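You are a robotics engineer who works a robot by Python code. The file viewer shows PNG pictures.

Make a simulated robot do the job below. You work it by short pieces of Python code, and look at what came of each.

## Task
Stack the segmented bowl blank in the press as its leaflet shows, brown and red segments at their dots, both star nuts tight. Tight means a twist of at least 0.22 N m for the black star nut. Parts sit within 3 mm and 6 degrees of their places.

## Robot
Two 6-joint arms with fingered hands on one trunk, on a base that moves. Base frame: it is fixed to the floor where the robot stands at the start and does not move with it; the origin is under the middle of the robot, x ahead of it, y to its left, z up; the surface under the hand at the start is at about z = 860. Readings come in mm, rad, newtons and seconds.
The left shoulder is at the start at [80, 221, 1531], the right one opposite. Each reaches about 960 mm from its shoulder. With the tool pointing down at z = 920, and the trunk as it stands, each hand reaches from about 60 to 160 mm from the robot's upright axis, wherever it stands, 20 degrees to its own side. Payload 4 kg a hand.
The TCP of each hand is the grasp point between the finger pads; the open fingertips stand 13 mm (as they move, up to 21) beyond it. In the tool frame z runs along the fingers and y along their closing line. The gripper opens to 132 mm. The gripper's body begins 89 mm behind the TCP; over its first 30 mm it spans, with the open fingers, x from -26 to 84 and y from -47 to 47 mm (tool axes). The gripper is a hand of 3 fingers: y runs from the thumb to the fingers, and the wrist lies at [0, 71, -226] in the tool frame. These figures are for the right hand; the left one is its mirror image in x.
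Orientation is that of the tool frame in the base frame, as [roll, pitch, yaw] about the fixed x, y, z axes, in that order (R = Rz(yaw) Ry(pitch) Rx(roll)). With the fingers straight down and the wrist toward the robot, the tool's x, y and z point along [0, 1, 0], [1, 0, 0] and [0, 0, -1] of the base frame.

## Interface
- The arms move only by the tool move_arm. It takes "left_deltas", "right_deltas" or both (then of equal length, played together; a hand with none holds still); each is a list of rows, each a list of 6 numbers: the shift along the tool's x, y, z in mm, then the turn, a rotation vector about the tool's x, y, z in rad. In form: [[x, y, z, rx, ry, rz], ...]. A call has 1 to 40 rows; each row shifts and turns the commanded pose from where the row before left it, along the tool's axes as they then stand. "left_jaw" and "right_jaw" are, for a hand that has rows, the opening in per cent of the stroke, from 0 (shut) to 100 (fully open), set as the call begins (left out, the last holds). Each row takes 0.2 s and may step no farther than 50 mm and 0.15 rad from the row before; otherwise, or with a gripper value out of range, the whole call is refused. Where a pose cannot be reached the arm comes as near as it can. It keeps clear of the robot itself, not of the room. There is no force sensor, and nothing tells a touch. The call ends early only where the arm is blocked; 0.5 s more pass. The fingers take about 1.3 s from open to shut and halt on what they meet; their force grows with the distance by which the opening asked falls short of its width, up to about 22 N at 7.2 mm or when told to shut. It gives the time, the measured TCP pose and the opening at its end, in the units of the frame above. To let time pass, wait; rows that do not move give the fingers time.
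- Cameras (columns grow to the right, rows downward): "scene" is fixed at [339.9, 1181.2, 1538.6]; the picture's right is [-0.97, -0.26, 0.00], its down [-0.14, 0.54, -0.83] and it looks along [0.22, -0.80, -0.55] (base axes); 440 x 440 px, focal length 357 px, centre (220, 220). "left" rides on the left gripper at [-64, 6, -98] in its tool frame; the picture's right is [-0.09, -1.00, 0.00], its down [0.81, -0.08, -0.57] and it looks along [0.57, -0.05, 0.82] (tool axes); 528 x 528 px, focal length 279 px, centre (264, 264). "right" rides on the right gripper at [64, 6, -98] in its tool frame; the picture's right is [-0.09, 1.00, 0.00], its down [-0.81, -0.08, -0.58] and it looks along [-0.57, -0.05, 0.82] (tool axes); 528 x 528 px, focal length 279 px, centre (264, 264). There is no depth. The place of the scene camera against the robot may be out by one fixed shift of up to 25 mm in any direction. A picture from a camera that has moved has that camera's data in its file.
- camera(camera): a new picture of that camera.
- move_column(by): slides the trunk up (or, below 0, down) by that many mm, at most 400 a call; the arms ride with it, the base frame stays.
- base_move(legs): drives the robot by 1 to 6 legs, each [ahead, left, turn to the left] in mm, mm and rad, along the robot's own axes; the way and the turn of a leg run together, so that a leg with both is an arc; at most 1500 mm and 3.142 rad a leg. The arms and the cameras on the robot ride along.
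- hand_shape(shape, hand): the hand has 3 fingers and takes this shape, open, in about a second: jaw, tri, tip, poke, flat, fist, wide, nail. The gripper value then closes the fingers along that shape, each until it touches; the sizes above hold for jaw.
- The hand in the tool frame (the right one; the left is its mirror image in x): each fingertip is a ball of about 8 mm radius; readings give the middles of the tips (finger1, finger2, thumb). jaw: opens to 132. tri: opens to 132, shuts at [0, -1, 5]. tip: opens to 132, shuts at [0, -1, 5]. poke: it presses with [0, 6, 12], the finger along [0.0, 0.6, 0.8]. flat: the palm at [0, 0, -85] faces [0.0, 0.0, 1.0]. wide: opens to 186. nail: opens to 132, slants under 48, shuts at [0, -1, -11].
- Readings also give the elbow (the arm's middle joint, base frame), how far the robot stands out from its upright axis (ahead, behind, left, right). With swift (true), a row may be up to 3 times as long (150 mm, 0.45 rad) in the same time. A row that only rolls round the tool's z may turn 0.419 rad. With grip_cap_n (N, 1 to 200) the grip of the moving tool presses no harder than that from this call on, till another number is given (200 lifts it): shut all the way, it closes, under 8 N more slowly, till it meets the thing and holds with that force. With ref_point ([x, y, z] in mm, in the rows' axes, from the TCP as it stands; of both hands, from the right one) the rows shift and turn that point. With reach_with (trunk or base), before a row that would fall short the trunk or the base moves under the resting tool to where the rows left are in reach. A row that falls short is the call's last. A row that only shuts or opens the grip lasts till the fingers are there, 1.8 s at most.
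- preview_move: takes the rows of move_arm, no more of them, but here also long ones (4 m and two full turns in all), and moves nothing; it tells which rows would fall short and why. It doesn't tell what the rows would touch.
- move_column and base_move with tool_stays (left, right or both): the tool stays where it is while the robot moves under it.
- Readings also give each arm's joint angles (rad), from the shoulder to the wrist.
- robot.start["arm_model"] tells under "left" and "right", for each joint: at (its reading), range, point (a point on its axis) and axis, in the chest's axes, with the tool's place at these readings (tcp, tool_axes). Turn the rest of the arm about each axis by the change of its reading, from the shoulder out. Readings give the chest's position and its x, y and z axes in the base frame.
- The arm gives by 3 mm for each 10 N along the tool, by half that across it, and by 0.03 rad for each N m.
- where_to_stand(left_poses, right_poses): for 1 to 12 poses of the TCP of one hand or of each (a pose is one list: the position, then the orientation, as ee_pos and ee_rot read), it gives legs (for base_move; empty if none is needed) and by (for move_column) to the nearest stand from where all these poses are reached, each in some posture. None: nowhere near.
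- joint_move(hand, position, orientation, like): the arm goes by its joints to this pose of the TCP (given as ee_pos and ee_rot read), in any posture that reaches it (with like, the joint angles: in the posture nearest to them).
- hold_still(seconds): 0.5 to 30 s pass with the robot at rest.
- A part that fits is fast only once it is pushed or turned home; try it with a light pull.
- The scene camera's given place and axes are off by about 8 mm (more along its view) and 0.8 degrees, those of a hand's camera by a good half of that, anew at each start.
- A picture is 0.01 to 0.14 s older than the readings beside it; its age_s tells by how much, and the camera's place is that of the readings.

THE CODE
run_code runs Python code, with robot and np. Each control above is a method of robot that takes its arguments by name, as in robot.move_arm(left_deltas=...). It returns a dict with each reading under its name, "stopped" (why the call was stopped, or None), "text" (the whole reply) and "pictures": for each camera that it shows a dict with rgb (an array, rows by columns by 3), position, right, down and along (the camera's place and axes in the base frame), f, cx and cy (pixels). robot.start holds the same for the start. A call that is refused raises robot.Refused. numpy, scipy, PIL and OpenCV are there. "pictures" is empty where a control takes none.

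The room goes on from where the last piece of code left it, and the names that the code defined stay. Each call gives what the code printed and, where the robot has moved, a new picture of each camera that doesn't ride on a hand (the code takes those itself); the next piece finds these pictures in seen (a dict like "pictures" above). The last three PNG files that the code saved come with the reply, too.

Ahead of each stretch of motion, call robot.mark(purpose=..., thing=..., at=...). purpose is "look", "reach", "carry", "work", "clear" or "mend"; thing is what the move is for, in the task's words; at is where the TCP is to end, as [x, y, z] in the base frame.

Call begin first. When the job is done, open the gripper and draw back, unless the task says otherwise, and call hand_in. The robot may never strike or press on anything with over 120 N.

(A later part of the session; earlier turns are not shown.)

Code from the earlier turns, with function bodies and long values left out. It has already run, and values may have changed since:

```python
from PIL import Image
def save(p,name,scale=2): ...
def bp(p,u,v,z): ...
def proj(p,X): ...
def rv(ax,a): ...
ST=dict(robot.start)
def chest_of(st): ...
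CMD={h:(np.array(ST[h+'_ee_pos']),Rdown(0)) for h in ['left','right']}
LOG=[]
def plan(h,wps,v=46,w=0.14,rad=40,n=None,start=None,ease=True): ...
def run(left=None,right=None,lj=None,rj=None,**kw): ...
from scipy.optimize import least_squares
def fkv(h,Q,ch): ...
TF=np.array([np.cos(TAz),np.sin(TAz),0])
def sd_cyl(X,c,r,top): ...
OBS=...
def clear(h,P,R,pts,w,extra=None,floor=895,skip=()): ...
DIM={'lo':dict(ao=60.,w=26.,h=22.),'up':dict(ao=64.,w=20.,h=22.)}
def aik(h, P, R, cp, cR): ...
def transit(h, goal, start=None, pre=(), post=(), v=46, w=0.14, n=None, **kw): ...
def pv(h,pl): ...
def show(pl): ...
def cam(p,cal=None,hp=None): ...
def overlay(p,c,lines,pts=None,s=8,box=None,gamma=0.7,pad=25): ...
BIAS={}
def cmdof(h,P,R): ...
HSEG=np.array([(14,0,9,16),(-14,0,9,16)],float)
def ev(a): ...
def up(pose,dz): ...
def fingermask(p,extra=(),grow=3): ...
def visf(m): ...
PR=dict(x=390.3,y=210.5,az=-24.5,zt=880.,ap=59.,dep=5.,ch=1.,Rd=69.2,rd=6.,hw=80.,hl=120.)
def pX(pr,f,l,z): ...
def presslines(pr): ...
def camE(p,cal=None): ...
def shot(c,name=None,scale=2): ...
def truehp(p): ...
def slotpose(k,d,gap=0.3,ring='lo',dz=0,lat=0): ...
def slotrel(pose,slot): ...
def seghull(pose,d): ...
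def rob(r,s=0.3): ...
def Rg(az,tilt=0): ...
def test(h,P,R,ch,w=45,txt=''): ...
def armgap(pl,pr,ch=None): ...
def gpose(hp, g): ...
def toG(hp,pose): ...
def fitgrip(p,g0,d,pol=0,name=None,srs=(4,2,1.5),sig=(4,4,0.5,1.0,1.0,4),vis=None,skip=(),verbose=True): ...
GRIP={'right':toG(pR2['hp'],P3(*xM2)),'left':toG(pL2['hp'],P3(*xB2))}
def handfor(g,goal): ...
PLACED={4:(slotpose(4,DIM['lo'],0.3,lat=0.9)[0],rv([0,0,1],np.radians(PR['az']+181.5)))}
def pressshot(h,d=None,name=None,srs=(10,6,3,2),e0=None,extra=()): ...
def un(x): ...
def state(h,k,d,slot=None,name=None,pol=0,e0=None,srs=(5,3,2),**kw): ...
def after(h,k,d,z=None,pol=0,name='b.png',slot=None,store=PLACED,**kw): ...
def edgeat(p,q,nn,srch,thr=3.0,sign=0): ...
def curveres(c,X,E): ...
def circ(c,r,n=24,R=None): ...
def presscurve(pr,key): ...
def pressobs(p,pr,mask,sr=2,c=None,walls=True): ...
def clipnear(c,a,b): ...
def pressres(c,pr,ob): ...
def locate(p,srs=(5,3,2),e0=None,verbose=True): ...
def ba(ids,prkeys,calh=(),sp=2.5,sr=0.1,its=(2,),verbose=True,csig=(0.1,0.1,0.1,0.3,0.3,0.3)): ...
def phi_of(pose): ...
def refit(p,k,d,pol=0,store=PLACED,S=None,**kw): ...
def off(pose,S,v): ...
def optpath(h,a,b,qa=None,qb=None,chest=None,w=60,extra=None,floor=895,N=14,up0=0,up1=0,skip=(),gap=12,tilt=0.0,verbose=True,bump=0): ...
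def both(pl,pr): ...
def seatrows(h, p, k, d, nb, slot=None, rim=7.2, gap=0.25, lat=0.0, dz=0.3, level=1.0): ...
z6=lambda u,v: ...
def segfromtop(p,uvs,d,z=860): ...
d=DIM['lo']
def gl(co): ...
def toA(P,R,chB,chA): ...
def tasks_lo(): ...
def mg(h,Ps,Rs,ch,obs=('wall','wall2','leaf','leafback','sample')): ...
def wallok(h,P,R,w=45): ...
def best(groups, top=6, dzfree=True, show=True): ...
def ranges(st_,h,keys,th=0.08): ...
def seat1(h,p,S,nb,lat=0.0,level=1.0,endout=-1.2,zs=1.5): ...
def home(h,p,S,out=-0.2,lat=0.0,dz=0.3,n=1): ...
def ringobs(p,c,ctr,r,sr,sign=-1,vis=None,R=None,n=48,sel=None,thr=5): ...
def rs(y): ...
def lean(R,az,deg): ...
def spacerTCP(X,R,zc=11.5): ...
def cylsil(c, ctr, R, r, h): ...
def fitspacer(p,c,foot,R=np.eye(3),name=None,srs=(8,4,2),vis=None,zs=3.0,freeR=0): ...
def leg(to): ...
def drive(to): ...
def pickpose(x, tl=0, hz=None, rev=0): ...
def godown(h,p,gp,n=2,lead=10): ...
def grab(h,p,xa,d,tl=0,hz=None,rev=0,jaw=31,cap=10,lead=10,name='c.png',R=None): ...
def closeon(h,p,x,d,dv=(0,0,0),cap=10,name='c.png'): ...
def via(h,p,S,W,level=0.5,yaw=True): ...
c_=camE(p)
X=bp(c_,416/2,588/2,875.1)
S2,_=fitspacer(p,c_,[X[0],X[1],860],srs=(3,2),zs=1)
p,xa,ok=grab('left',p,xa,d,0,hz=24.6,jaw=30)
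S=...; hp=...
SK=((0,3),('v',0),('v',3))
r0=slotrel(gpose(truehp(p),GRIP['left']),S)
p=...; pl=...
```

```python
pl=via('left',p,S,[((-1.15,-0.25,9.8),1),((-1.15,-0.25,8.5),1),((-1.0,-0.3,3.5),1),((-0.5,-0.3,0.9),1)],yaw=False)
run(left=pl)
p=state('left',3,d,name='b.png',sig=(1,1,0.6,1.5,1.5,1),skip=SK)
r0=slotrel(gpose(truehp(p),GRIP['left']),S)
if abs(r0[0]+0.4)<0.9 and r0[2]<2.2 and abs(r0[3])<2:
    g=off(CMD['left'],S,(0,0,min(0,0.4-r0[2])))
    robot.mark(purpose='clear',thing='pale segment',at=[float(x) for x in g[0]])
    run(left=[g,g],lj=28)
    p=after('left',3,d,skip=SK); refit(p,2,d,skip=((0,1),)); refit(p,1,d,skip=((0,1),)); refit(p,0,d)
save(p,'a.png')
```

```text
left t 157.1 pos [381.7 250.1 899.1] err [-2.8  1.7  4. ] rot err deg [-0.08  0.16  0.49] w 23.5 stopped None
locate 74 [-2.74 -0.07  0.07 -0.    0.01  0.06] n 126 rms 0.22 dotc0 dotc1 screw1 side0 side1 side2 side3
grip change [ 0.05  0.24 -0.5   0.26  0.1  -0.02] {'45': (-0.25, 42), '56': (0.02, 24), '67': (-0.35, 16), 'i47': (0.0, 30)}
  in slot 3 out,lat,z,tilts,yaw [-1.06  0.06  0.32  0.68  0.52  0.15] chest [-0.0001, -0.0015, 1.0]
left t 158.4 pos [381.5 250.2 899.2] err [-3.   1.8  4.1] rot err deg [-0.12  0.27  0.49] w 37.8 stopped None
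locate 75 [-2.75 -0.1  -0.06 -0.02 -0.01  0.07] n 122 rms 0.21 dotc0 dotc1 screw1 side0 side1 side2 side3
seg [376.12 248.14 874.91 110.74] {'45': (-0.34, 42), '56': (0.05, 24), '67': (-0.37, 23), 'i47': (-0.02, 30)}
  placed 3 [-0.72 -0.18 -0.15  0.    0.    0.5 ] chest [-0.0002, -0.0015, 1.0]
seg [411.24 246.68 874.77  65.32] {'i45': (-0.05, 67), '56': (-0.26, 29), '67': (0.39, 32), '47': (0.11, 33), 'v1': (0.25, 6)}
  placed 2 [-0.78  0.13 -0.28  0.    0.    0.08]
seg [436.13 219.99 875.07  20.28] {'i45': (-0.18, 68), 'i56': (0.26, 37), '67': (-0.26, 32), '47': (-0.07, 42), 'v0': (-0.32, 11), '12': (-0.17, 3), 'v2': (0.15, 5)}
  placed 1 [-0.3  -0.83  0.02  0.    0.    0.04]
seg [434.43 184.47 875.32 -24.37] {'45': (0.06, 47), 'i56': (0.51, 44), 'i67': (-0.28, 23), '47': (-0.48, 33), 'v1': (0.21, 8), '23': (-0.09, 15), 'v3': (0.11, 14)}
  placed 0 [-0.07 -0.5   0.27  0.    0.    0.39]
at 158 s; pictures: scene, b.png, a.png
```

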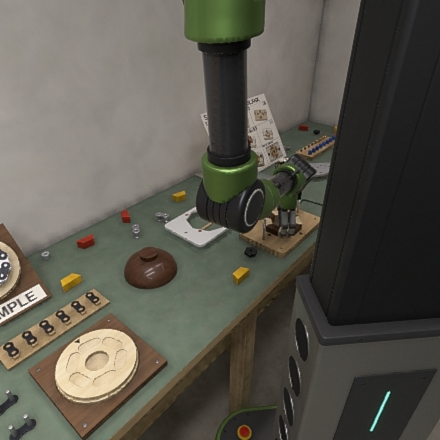

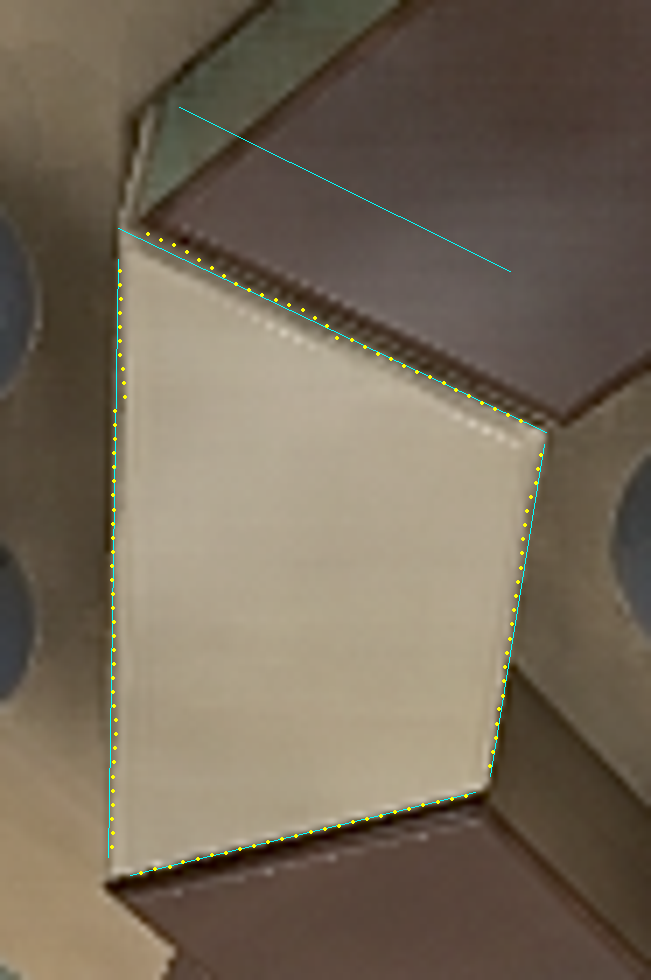

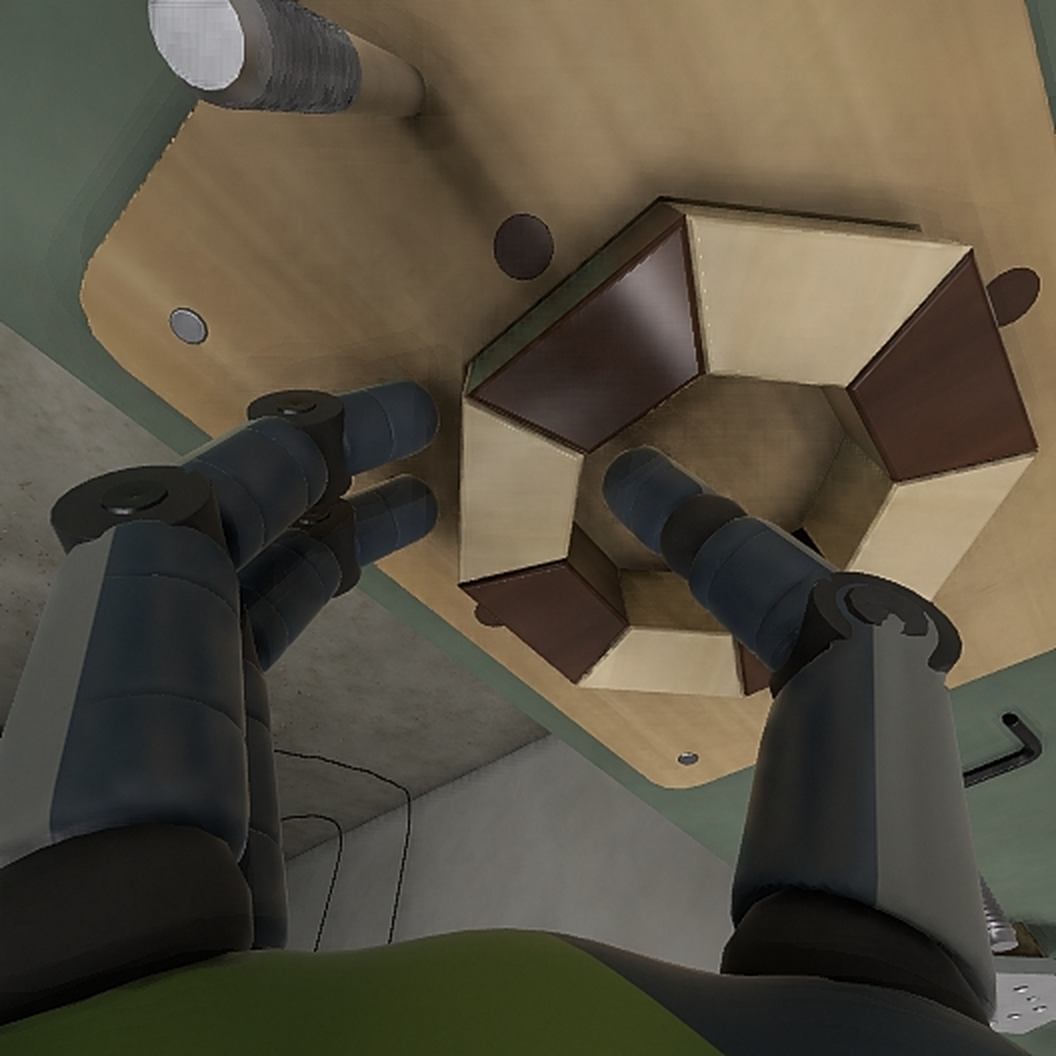

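```python
RODS={}
for sg,ids in ((1,[72,73,71,51,52,53,57]),(-1,[42,43,63,64,65,66,67])):
    y=np.r_[pX(PR,0,102.5*sg,0)[:2],953,3.0]
    for sr in (4,3,2):
        ob=[(i,ringobs(LOG[i],camE(LOG[i]),y[:3],y[3],sr*(2 if i in(71,72,73) else 1),-1,None,None,32)) for i in ids]
        ob=[(i,E) for i,E in ob if len(E)>8]
        y=least_squares(lambda y:np.concatenate([rob(curveres(camE(LOG[i]),circ(y[:3],y[3],32),E),0.5) for i,E in ob]),y).x
    print(sg,y.round(2),((y[:2]-[PR['x'],PR['y']])@np.array([ev(PR['az'])[:2],ev(PR['az']+90)[:2]]).T).round(2),[(i,len(E),np.sqrt((curveres(camE(LOG[i]),circ(y[:3],y[3],32),E)**2).mean()).round(2)) for i,E in ob])
    RODS[sg]=y
    ims=[]
    for i in ids[:6]:
        q=LOG[i]; c_=camE(q); ls=[np.vstack([X,X[:1]]) for X in (circ(y[:3],y[3],32),circ(y[:3]-[0,0,1.5],4,32))]+cylsil(c_,np.r_[y[:2],882.2],np.eye(3),4,70)
        uv=proj(c_,y[:3])[0]; r_=int(279*8/np.linalg.norm(y[:3]-c_['position'])*1.5); u0,v0=int(uv[0]-r_),int(max(0,uv[1]-r_))
        ims.append(overlay(q,c_,ls,s=max(1,int(400/2/r_)),box=(u0,v0,u0+2*r_,min(528,v0+2*r_))).resize((400,400)))
    im=Image.new('RGB',(1200,800))
    for j,x_ in enumerate(ims): im.paste(x_,(400*(j%3),400*(j//3)))
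    im.save('a.png' if sg==1 else 'b.png')
```

```text
1 [434.66 297.25 954.74   2.94] [ -0.04 102.01] [(72, 25, np.float64(0.24)), (73, 32, np.float64(0.15)), (71, 20, np.float64(0.95)), (51, 32, np.float64(0.29)), (52, 32, np.float64(0.25)), (53, 32, np.float64(0.26)), (57, 25, np.float64(0.61))]
-1 [349.49 110.74 952.08   3.95] [   0.73 -103.03] [(42, 25, np.float64(1.18)), (43, 23, np.float64(1.34)), (63, 17, np.float64(1.15)), (64, 20, np.float64(0.45)), (65, 20, np.float64(0.34)), (66, 20, np.float64(0.26)), (67, 20, np.float64(0.61))]
at 158 s; pictures: a.png, b.png
```

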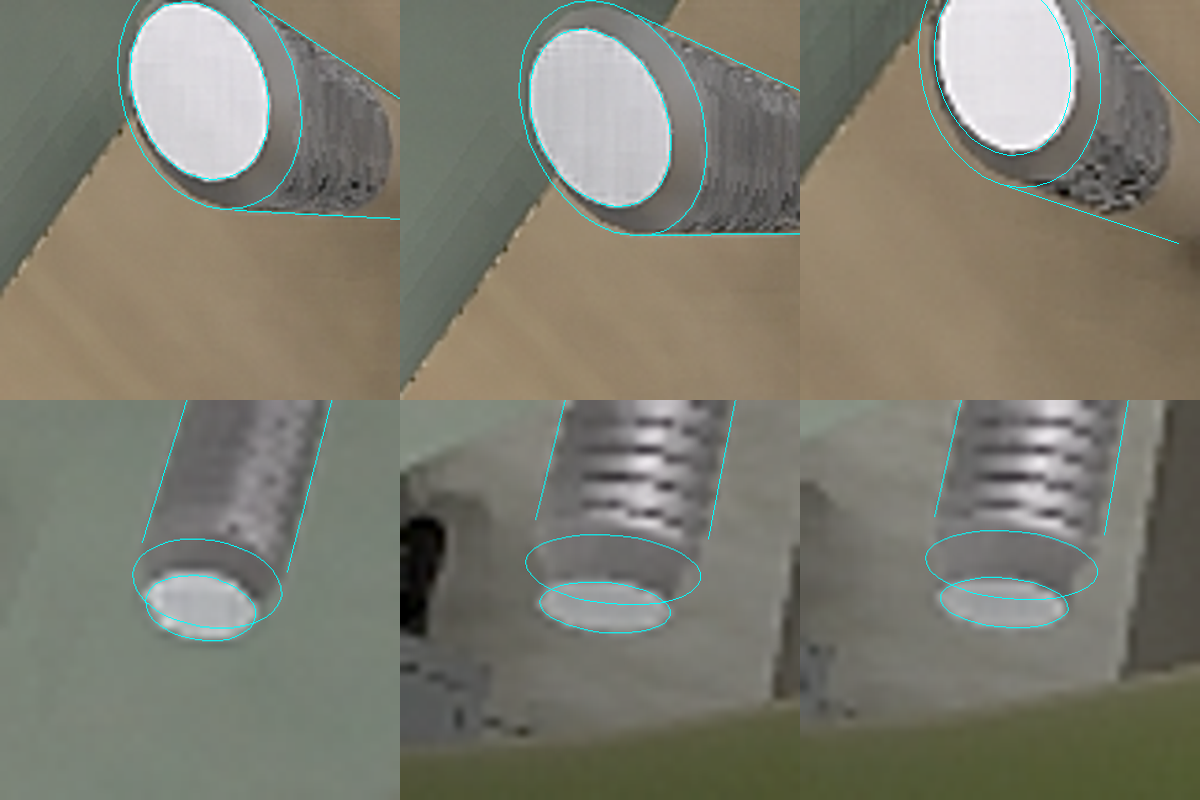

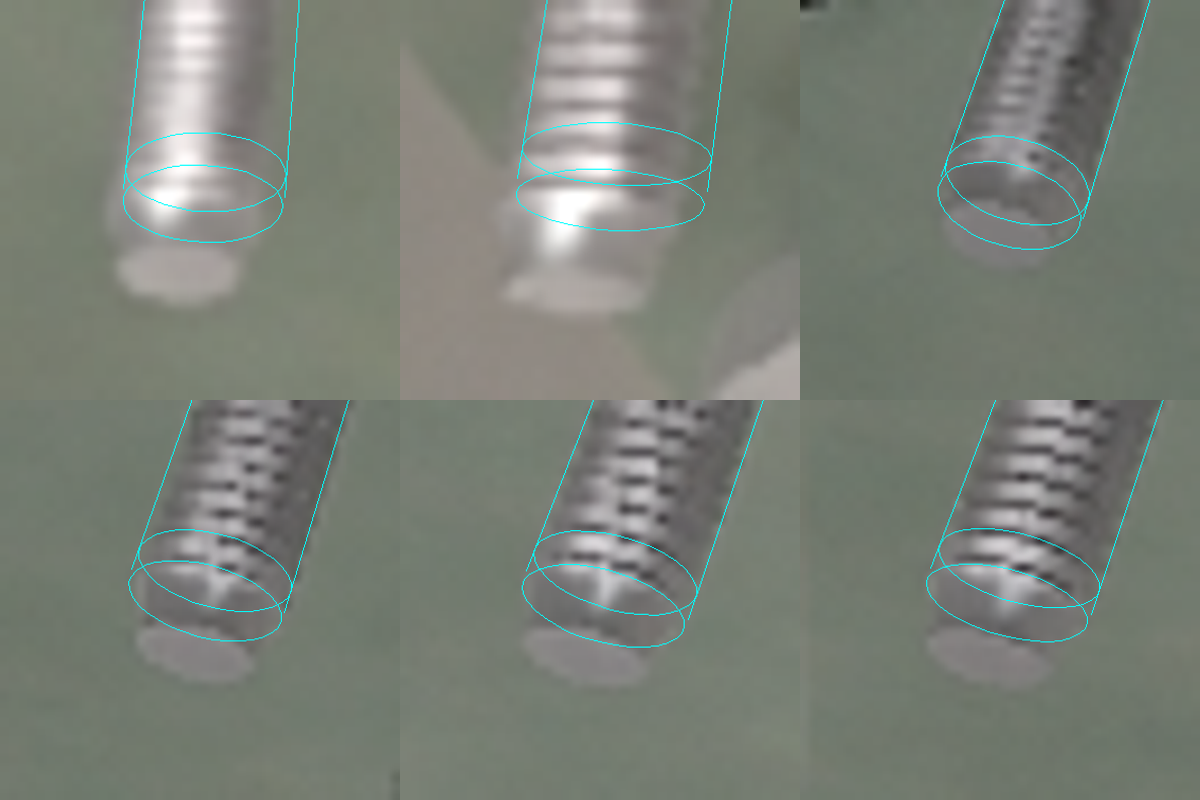

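```python
ROD={1:pX(PR,0,102.0,0),-1:pX(PR,0,-102.0,0)}; ZR=954.7
OBS['rod1']=lambda X:sd_cyl(X,ROD[1],5,956); OBS['rod2']=lambda X:sd_cyl(X,ROD[-1],5,956)
ch=chest_of(ST); o=[]
for a_ in range(190,251,5):
    for la in range(140,241,20):
        R=lean(Rg(a_),la,7); Q,m=aik('left',spacerTCP(S2,R),R,*ch); Pp,Rr,pts=fkv('left',Q,ch); D=clear('left',Pp,Rr,pts,36,floor=0)
        if m[0]>0.13: o.append((round(min(v.min() for v in D.values())),a_,la,m[0].round(2),{k:round(v.min()) for k,v in D.items() if v.min()<25}))
o.sort(key=lambda x:-x[0]); print(*o[:5],sep='\n')
for a_ in (110,120,125,130,135):
    for z in (0,80):
        hp=handfor(GRIP['right'],(ROD[1]+[0,0,z],rv([0,0,1],np.radians(a_-92)))); test('right',*hp,ch,30 if z==0 else 14,f'{a_} {z}')
```

```text
(16, 215, 140, np.float64(0.16), {'wall': 16})
(16, 215, 160, np.float64(0.16), {'wall': 16})
(13, 210, 140, np.float64(0.21), {'wall': 13})
(13, 210, 160, np.float64(0.21), {'wall': 13})
(12, 210, 180, np.float64(0.17), {'wall': 12})
110 0 right margin 0.93 q [-0.78 -0.03  0.    1.46 -0.53 -0.91 -2.07] self 83.0 {'rod1': 7, 'press': 1, 'ring': 8}
110 80 right margin 0.8 q [-0.78 -0.06  0.    1.72 -0.46 -1.11 -2.21] self 80.0 {'rod1': 12}
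120 0 right margin 0.68 q [-0.74 -0.04  0.    1.47 -0.4  -0.81 -2.32] self 83.0 {'rod1': 7, 'press': 1, 'ring': 13}
120 80 right margin 0.58 q [-0.74 -0.07  0.    1.73 -0.33 -1.03 -2.43] self 80.0 {'rod1': 12}
125 0 right margin 0.54 q [-0.73 -0.04  0.    1.47 -0.32 -0.78 -2.46] self 83.0 {'rod1': 7, 'press': 1, 'ring': 16}
125 80 right margin 0.46 q [-0.73 -0.07  0.    1.74 -0.26 -1.   -2.54] self 79.0 {'rod1': 12}
130 0 right margin 0.4 q [-0.71 -0.04  0.    1.47 -0.23 -0.75 -2.6 ] self 83.0 {'rod1': 7, 'press': 1, 'ring': 20}
130 80 right margin 0.33 q [-0.71 -0.07  0.    1.74 -0.18 -0.98 -2.67] self 80.0 {'rod1': 12}
135 0 right margin 0.24 q [-0.69 -0.04  0.    1.47 -0.13 -0.73 -2.76] self 83.0 {'rod1': 7, 'press': 1, 'ring': 23}
135 80 right margin 0.21 q [-0.69 -0.07  0.    1.74 -0.1  -0.96 -2.79] self 80.0 {'rod1': 12}
at 158 s; pictures: none, as the robot has not moved
```

```python
RS2=lean(Rg(212),160,7); gS=spacerTCP(S2,RS2); hovL=cmdof('left',gS+[0,0,30],RS2); L0=CMD['left']
plL=transit('left',hovL,pre=[up(L0,28)],width=37,floor=895,gap=17,up0=25,up1=20,N=16); show(plL)
hpR=handfor(GRIP['right'],(np.r_[ROD[1][:2],ZR+9],rv([0,0,1],np.radians(125-92)))); gR=cmdof('right',*hpR)
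OBS_r=OBS['rod1']
plR=transit('right',gR,width=14,extra=np.array([[0,0,8,13.]]),floor=900,gap=8,up1=15,N=12,n=15); show(plR)
plR=[CMD['right']]*(len(plL)-len(plR))+plR
print(both(plL,plR), armgap(plL,plR))
```

```text
left clear {'wall': 10, 'rod1': 16, 'press': 28, 'ring': 11, 'floor': -9} margin 0.66 self 86.0 tilt 7.0 zmax 972.0 len 785.0 715.0
[384. 248. 917.] az 110 tilt 1
[400. 240. 936.] az 117 tilt 1
[438. 226. 943.] az 124 tilt 1
[481. 229. 946.] az 131 tilt 1
[523. 241. 949.] az 137 tilt 1
[563. 258. 950.] az 143 tilt 1
[603. 277. 952.] az 148 tilt 1
[642. 297. 953.] az 154 tilt 1
[680. 317. 955.] az 160 tilt 1
[718. 339. 957.] az 166 tilt 1
[756. 361. 960.] az 171 tilt 1
[793. 383. 962.] az 177 tilt 2
[830. 406. 965.] az -178 tilt 2
[867. 429. 968.] az -172 tilt 2
[904. 453. 971.] az -167 tilt 3
[940. 477. 972.] az -161 tilt 3
[976. 501. 970.] az -156 tilt 4
[1011.  523.  957.] az -151 tilt 5
[1036.  532.  923.] az -148 tilt 6
[1041.  531.  902.] az -148 tilt 7
right clear {'rod1': -1} margin 0.45 self 15.0 tilt 8.0 zmax 1015.0 len 512.0 505.0
[ -27.  140. 1014.] az 32 tilt 7
[  11.  149. 1012.] az 39 tilt 6
[  47.  160. 1010.] az 46 tilt 6
[  84.  170. 1009.] az 53 tilt 6
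[ 120.  181. 1008.] az 60 tilt 6
[ 156.  192. 1006.] az 67 tilt 6
[ 192.  204. 1005.] az 74 tilt 6
[ 228.  216. 1004.] az 80 tilt 7
[ 264.  229. 1004.] az 87 tilt 7
[ 300.  242. 1003.] az 94 tilt 7
[ 336.  256. 1002.] az 101 tilt 8
[371. 270. 999.] az 108 tilt 8
[403. 283. 995.] az 115 tilt 8
[426. 293. 985.] az 122 tilt 7
[431. 295. 976.] az 125 tilt 7
rows 20 arm gap 223.0 every row is in reach
True [223. 231. 261. 278. 291. 300. 304. 310. 317. 322. 322. 322. 317. 306. 293. 279. 269. 263. 266. 275.]
at 158 s; pictures: scene
```

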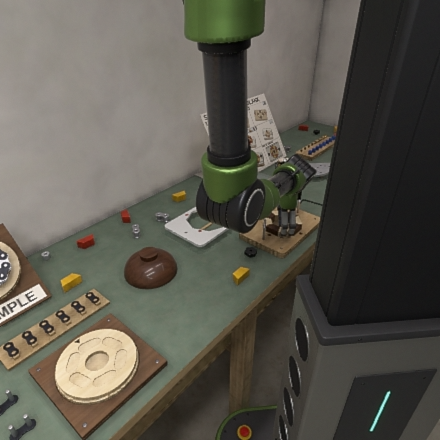

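```python
robot.mark(purpose='carry',thing='spacer',at=[float(x) for x in hpR[0]])
run(left=plL,right=plR,lj=27)
def spshot(h,e0,srs=(10,6,3,2),name='b.png',extra=(),zs=1.0,freeR=1.0):
    p=shot(h); f_,R_=gpose(p['hp'],GRIP[h]); hull=np.vstack([circ(f_,11.5,12,R_),circ(f_+R_[:,2]*15,11.5,12,R_)])
    rods=[np.vstack([circ(ROD[s_],5,8),circ(ROD[s_]+[0,0,73],5,8)]) for s_ in ROD]
    p['mask']=fingermask(p,[seghull(P,DIM['lo']) for P in PLACED.values()]+[hull]+rods+list(extra)); locate(p,srs=srs,e0=e0)
    ft,Rs=fitspacer(p,cam(p),f_,R_,name=name,srs=(3,2),vis=visf(fingermask(p,grow=0)),zs=zs,freeR=freeR); GRIP[h]=toG(p['hp'],(ft,Rs))
    ft,Rs=gpose(truehp(p),GRIP[h]); sg=min(ROD,key=lambda s_:np.linalg.norm(ROD[s_][:2]-ft[:2]))
    print('  foot from rod',(ft-np.r_[ROD[sg][:2],ZR]).round(2),'above press',(ft[2]-PR['zt']).round(2),'lean',np.degrees(Rs[:2,2]).round(2)); return p
pR=spshot('right',np.zeros(6),srs=(14,8,4,2))
ls=presslines(PR)+cylsil(camE(pR),ROD[1],np.eye(3),4,72)+cylsil(camE(pR),ROD[-1],np.eye(3),4,72)
overlay(pR,camE(pR),ls,s=2,box=(0,0,528,528)).save('a.png')
pL=shot('left','c.png')
```

```text
left t 163.8 pos [1037.2  532.1  903.3] err [-3.5  1.5  1.6] rot err deg [-0.09  0.27  0.08] w 36.2 stopped None
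right t 163.8 pos [430.5 296.4 979.1] err [-0.8  1.   3.4] rot err deg [ 0.02 -0.24  0.18] w 13.0 stopped None
locate 76 [-0.52  1.14 -1.16 -0.12  0.   -0.11] n 142 rms 0.13 dotc0 dotc1 screw0 screw1 side0 side1 side2
spacer [432.47 298.06 963.31] [ 0.75  0.7  -0.5  -0.32  0.16] 23 18 rms 0.47
  foot from rod [-2.74  1.93  7.45] above press 79.92 lean [-0.13  0.29]
at 164 s; pictures: scene, b.png, a.png, c.png
```

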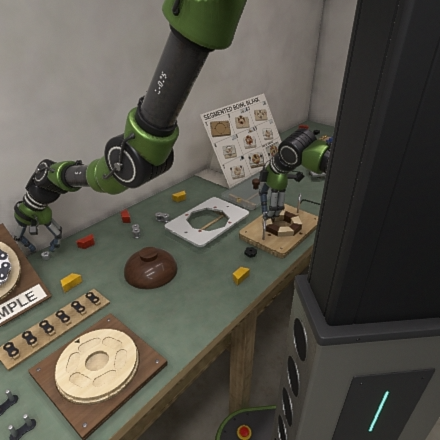

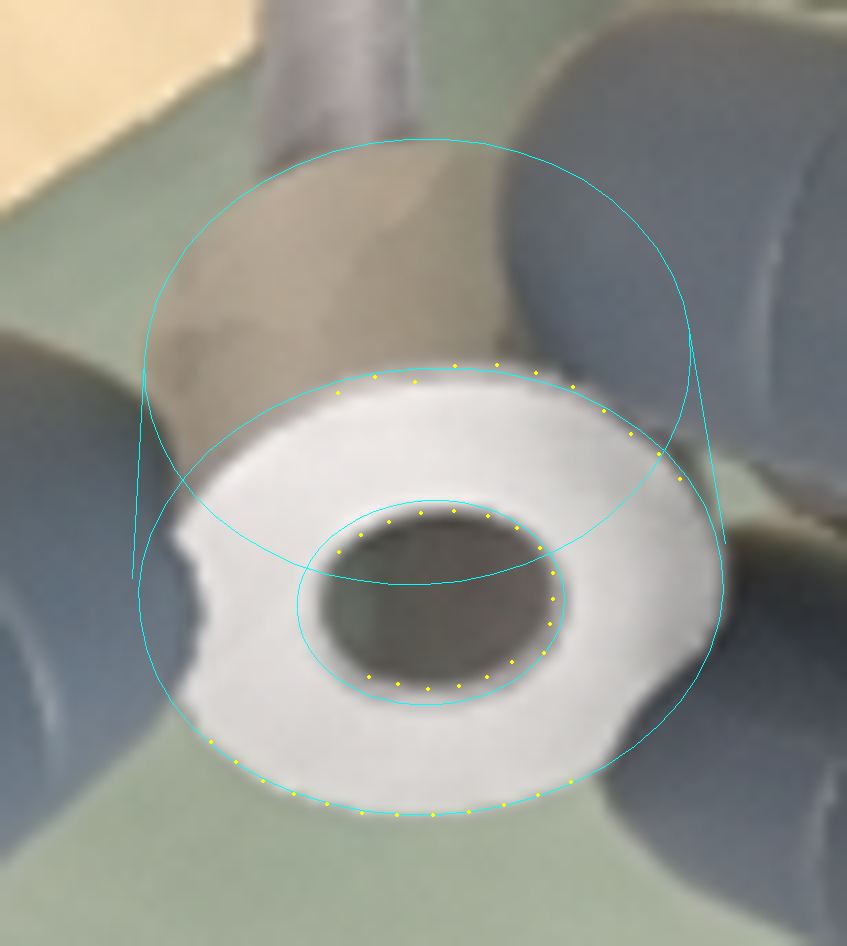

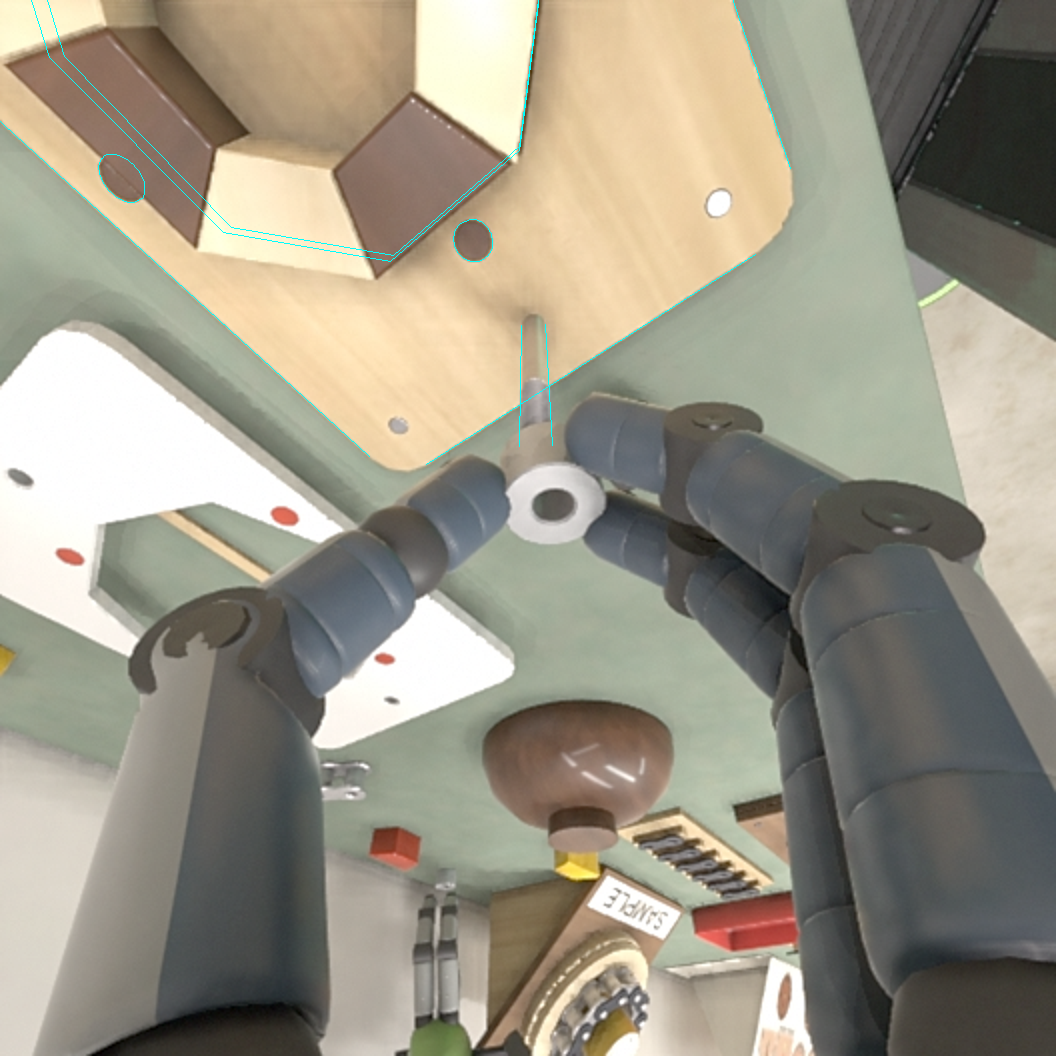

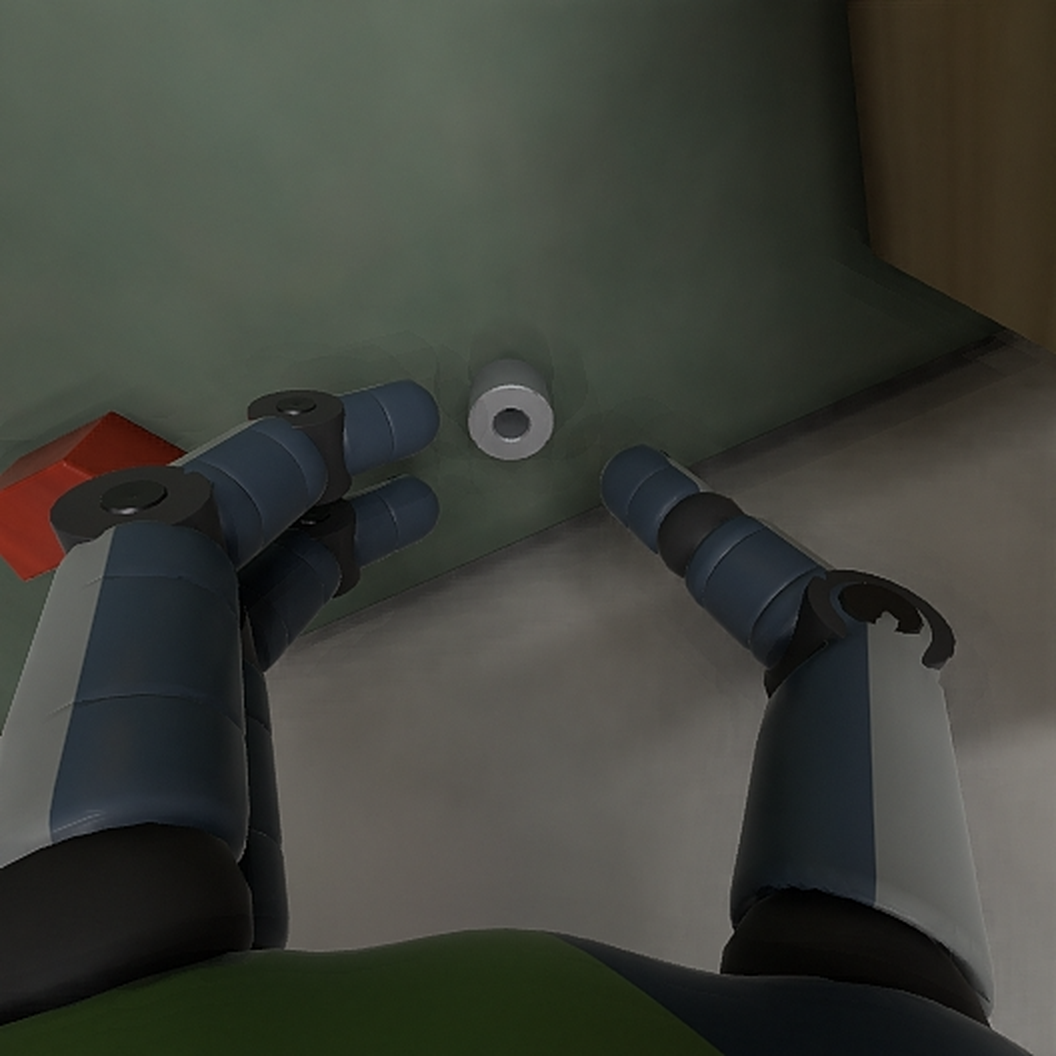

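```python
c_=camE(pL); X=bp(c_,510/2,423/2,875.5); ftL,_=fitspacer(pL,c_,[X[0],X[1],860.5],srs=(3,2),zs=1.5)
Rh=pL['hp'][1]; gpL=(np.array([ftL[0],ftL[1],860.6+12.3])-Rh@[0,0.3,4.8],Rh)
plL=godown('left',pL,gpL)
def tofoot(h,p,X): return (CMD[h][0]+np.array(X)-gpose(truehp(p),GRIP[h])[0],CMD[h][1])
g=tofoot('right',pR,np.r_[ROD[1][:2],ZR+3.5])
run(left=plL,right=plan('right',[g],n=2,ease=False))
pR=spshot('right',pR['e'],srs=(5,3,2),zs=0.3,freeR=0.3)
pL=shot('left','c.png'); c_=camE(pL); ftL,_=fitspacer(pL,c_,ftL,srs=(6,3,2),zs=1.5,name='a.png'); print('left',toG(pL['hp'],(ftL,np.eye(3)))[0].round(2),pL['hp'][0][2]-ftL[2])
```

```text
spacer [1037.76  534.44  861.19] [ 0.15  0.25  0.69 -0.   -0.  ] 48 24 rms 0.13
left t 164.8 pos [1037.3  534.8  877.3] err [-2.4  2.7  3.1] rot err deg [-0.04  0.3   0.14] w 36.2 stopped None
right t 164.8 pos [434.5 294.1 974.7] err [0.5 0.7 2.9] rot err deg [ 0.07 -0.21  0.19] w 13.0 stopped None
locate 78 [ 0.35  1.1  -1.33 -0.05 -0.01 -0.1 ] n 139 rms 0.12 dotc0 dotc1 screw0 screw1 side0 side1 side2
spacer [434.23 296.79 959.32] [ 0.04  0.13 -0.07 -0.06  0.02] 25 20 rms 0.65
  foot from rod [-0.12  0.65  3.29] above press 75.77 lean [-0.06  0.37]
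spacer [1038.05  534.34  859.87] [ 0.29 -0.09 -1.31  0.   -0.  ] 48 24 rms 0.34
left [-1.36  1.53 16.85] 16.970079550867695
at 165 s; pictures: scene, b.png, c.png, a.png
```

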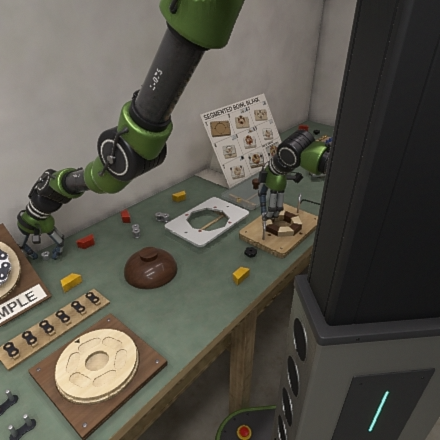

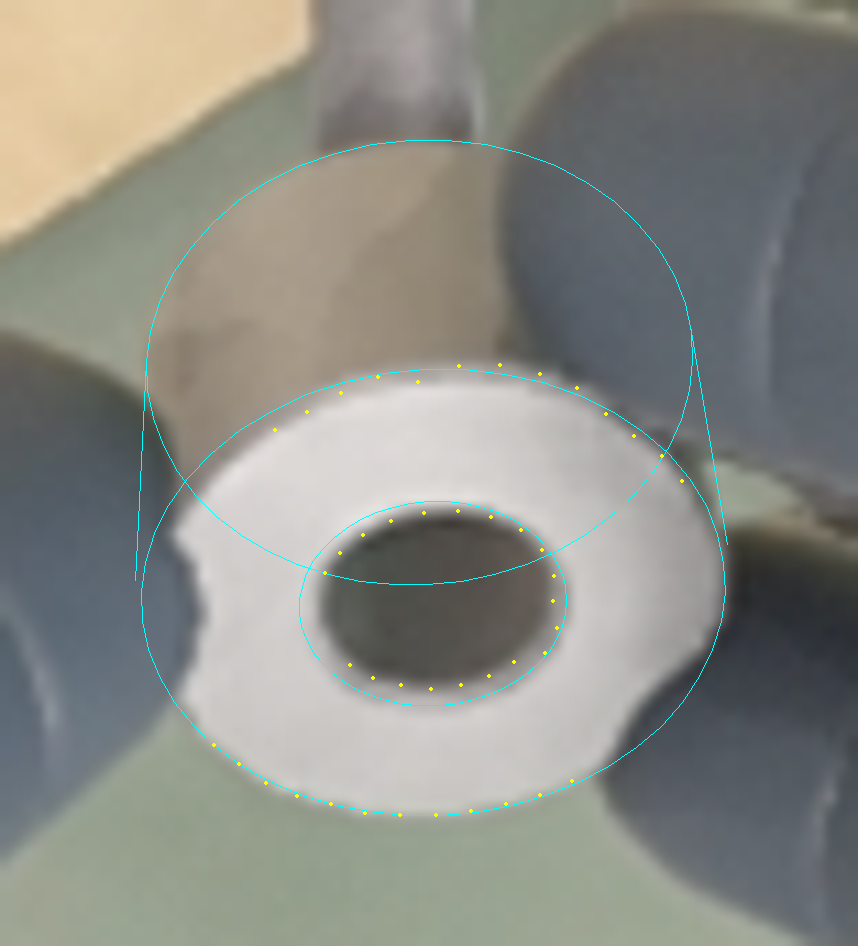

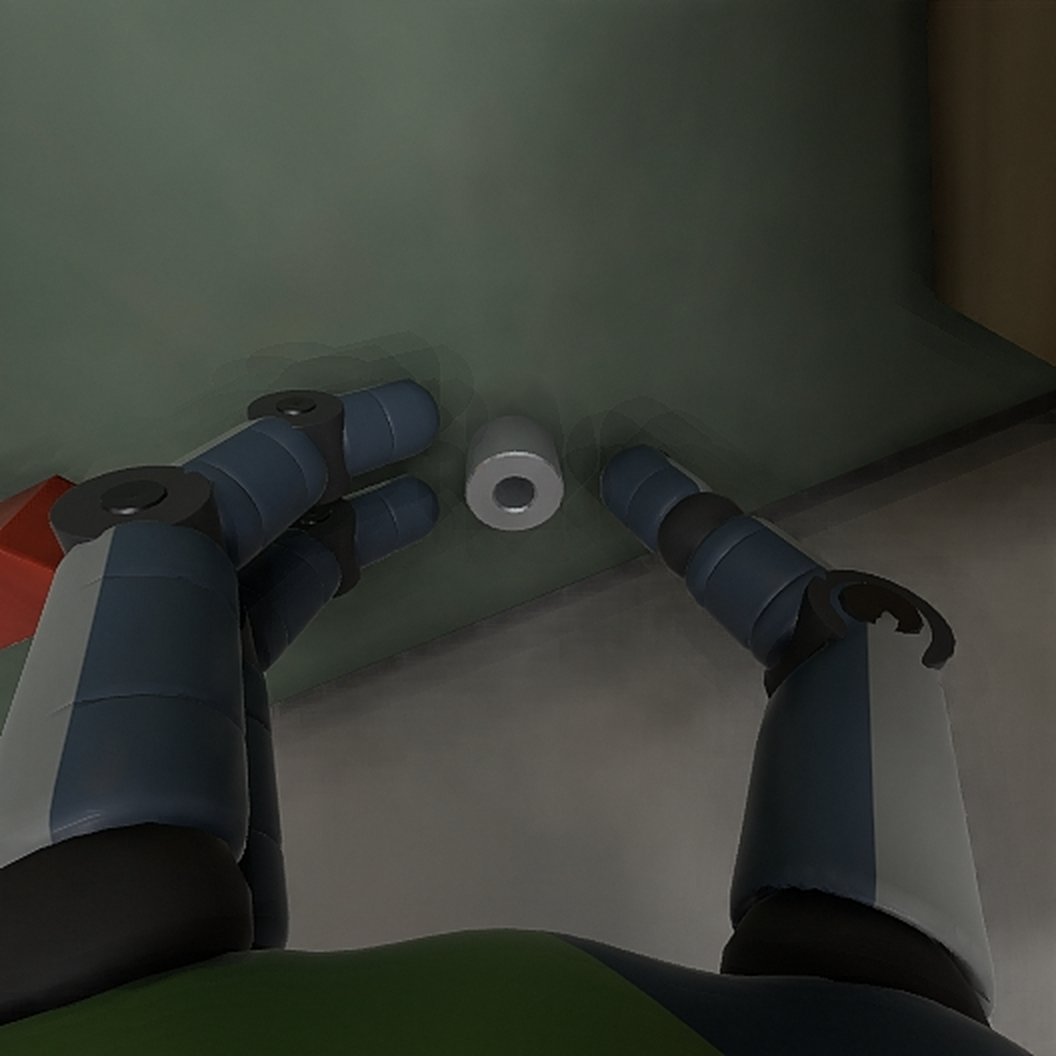

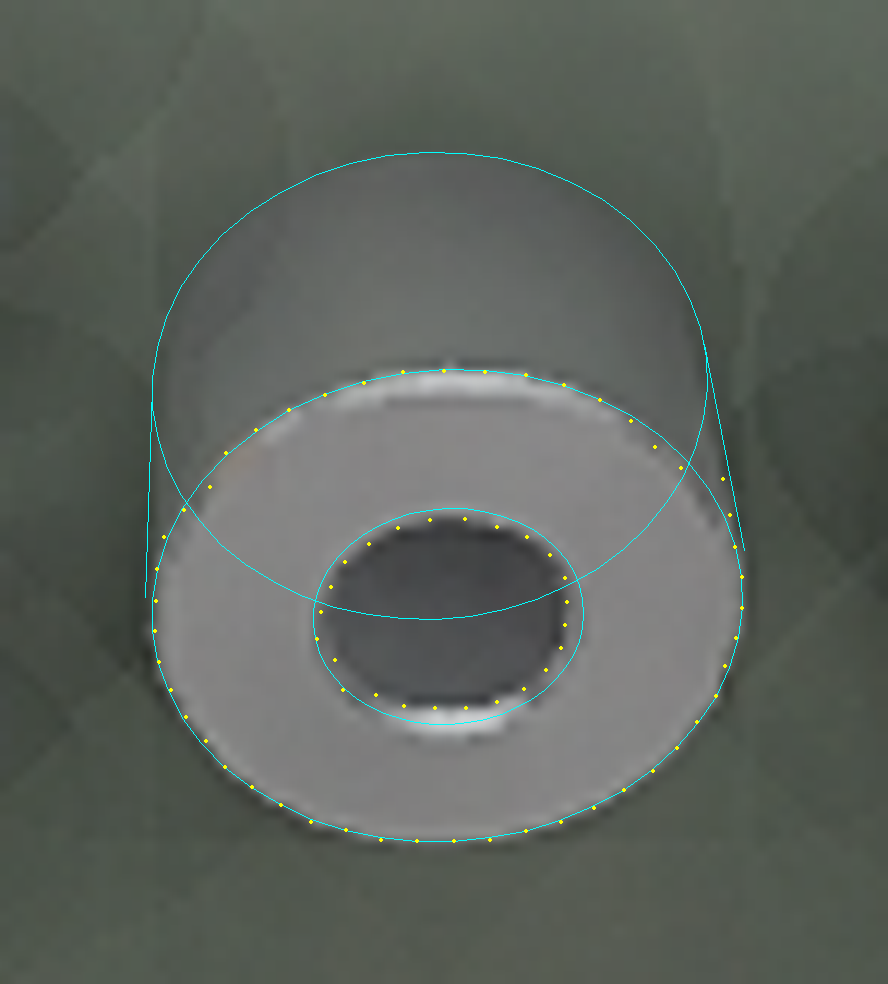

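```python
g1=tofoot('right',pR,np.r_[ROD[1][:2],ZR+2.0]); plR=[g1,up(g1,-3),up(g1,-7),up(g1,-12),up(g1,-18)]
gL=up(CMD['left'],-0.8)
robot.mark(purpose='work',thing='spacer',at=[float(x) for x in plR[-1][0]])
run(left=[gL],right=plR,lj=0,grip_cap_n=7)
g_old=GRIP['right']; pR=spshot('right',pR['e'],srs=(5,3,2),zs=1,freeR=2); print(GRIP['right'][0]-g_old[0]); save(pR,'a.png')
```

```text
left t 166.4 pos [1037.3  535.7  875.8] err [-2.4  3.6  2.4] rot err deg [-0.09  0.27  0.2 ] w 13.4 stopped None
right t 166.4 pos [433.8 293.6 956.9] err [-0.4  0.8  4.4] rot err deg [ 0.1  -0.26  0.13] w 13.5 stopped None
locate 80 [-0.69  2.07 -0.17 -0.11 -0.01 -0.14] n 120 rms 0.12 dotc0 dotc1 screw0 screw1 side0 side1 side2
spacer [435.74 294.72 939.72] [ 0.26  0.45 -0.19 -0.35  0.06] 23 21 rms 0.67
  foot from rod [  0.36  -0.47 -15.15] above press 57.32 lean [-0.06  0.61]
[-0.374  0.15   0.239]
at 166 s; pictures: scene, b.png, a.png
```

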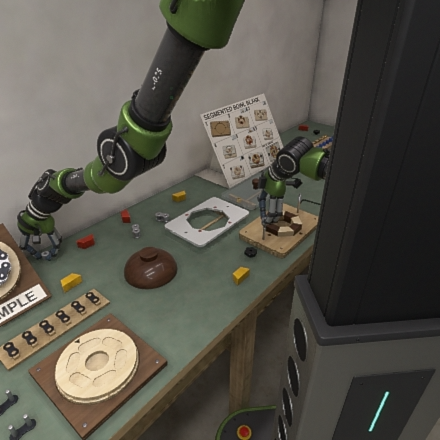

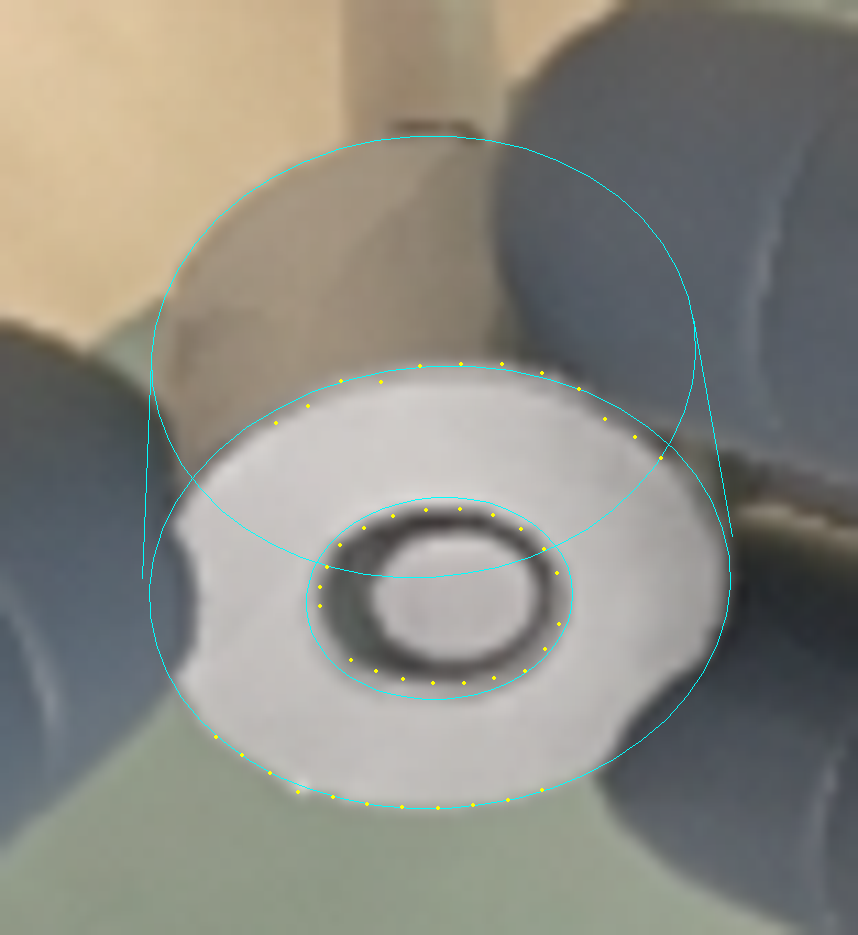

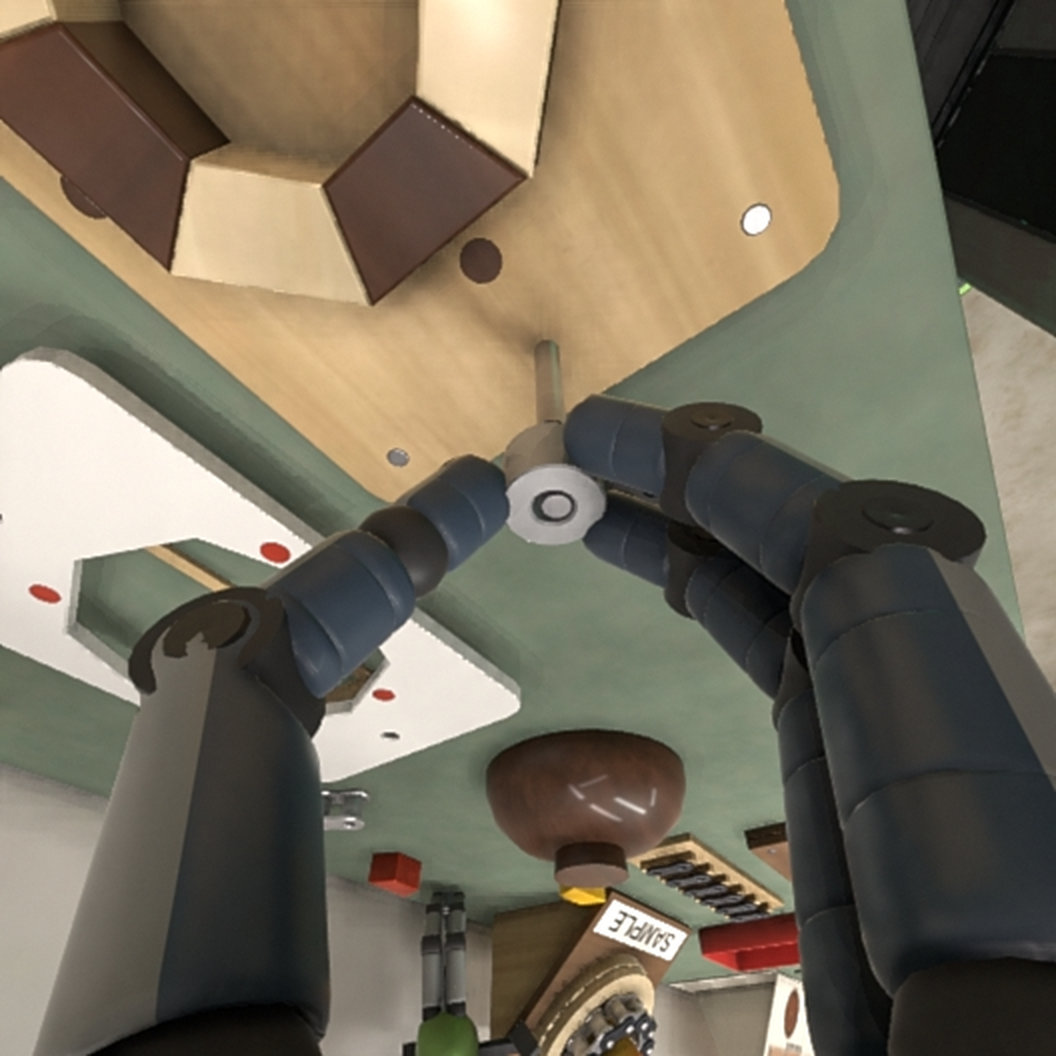

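```python
g=tofoot('right',pR,np.r_[ROD[1][:2],PR['zt']+1.8]); g1=(np.r_[g[0][:2],CMD['right'][0][2]-6],g[1])
plR=[g1]+plan('right',[g],start=g1,n=5)
run(right=plR)
g_old=GRIP['right']; pR=spshot('right',pR['e'],srs=(5,3,2),zs=1,freeR=2); print(GRIP['right'][0]-g_old[0]); save(pR,'a.png')
```

```text
right t 168.0 pos [433.3 295.3 899.4] err [-0.5  2.   2.5] rot err deg [ 0.1  -0.26  0.13] w 13.5 stopped None
locate 81 [ 0.39  1.98  0.1  -0.03  0.06 -0.18] n 89 rms 0.11 dotc1 screw1 side0 side1 side2
spacer [434.69 296.01 883.53] [-0.12 -0.34  0.13  0.09 -0.34] 18 16 rms 0.75
  foot from rod [  0.37   0.75 -71.08] above press 1.4 lean [-0.36  0.54]
[ 0.188 -0.238 -0.154]
at 168 s; pictures: scene, b.png, a.png
```

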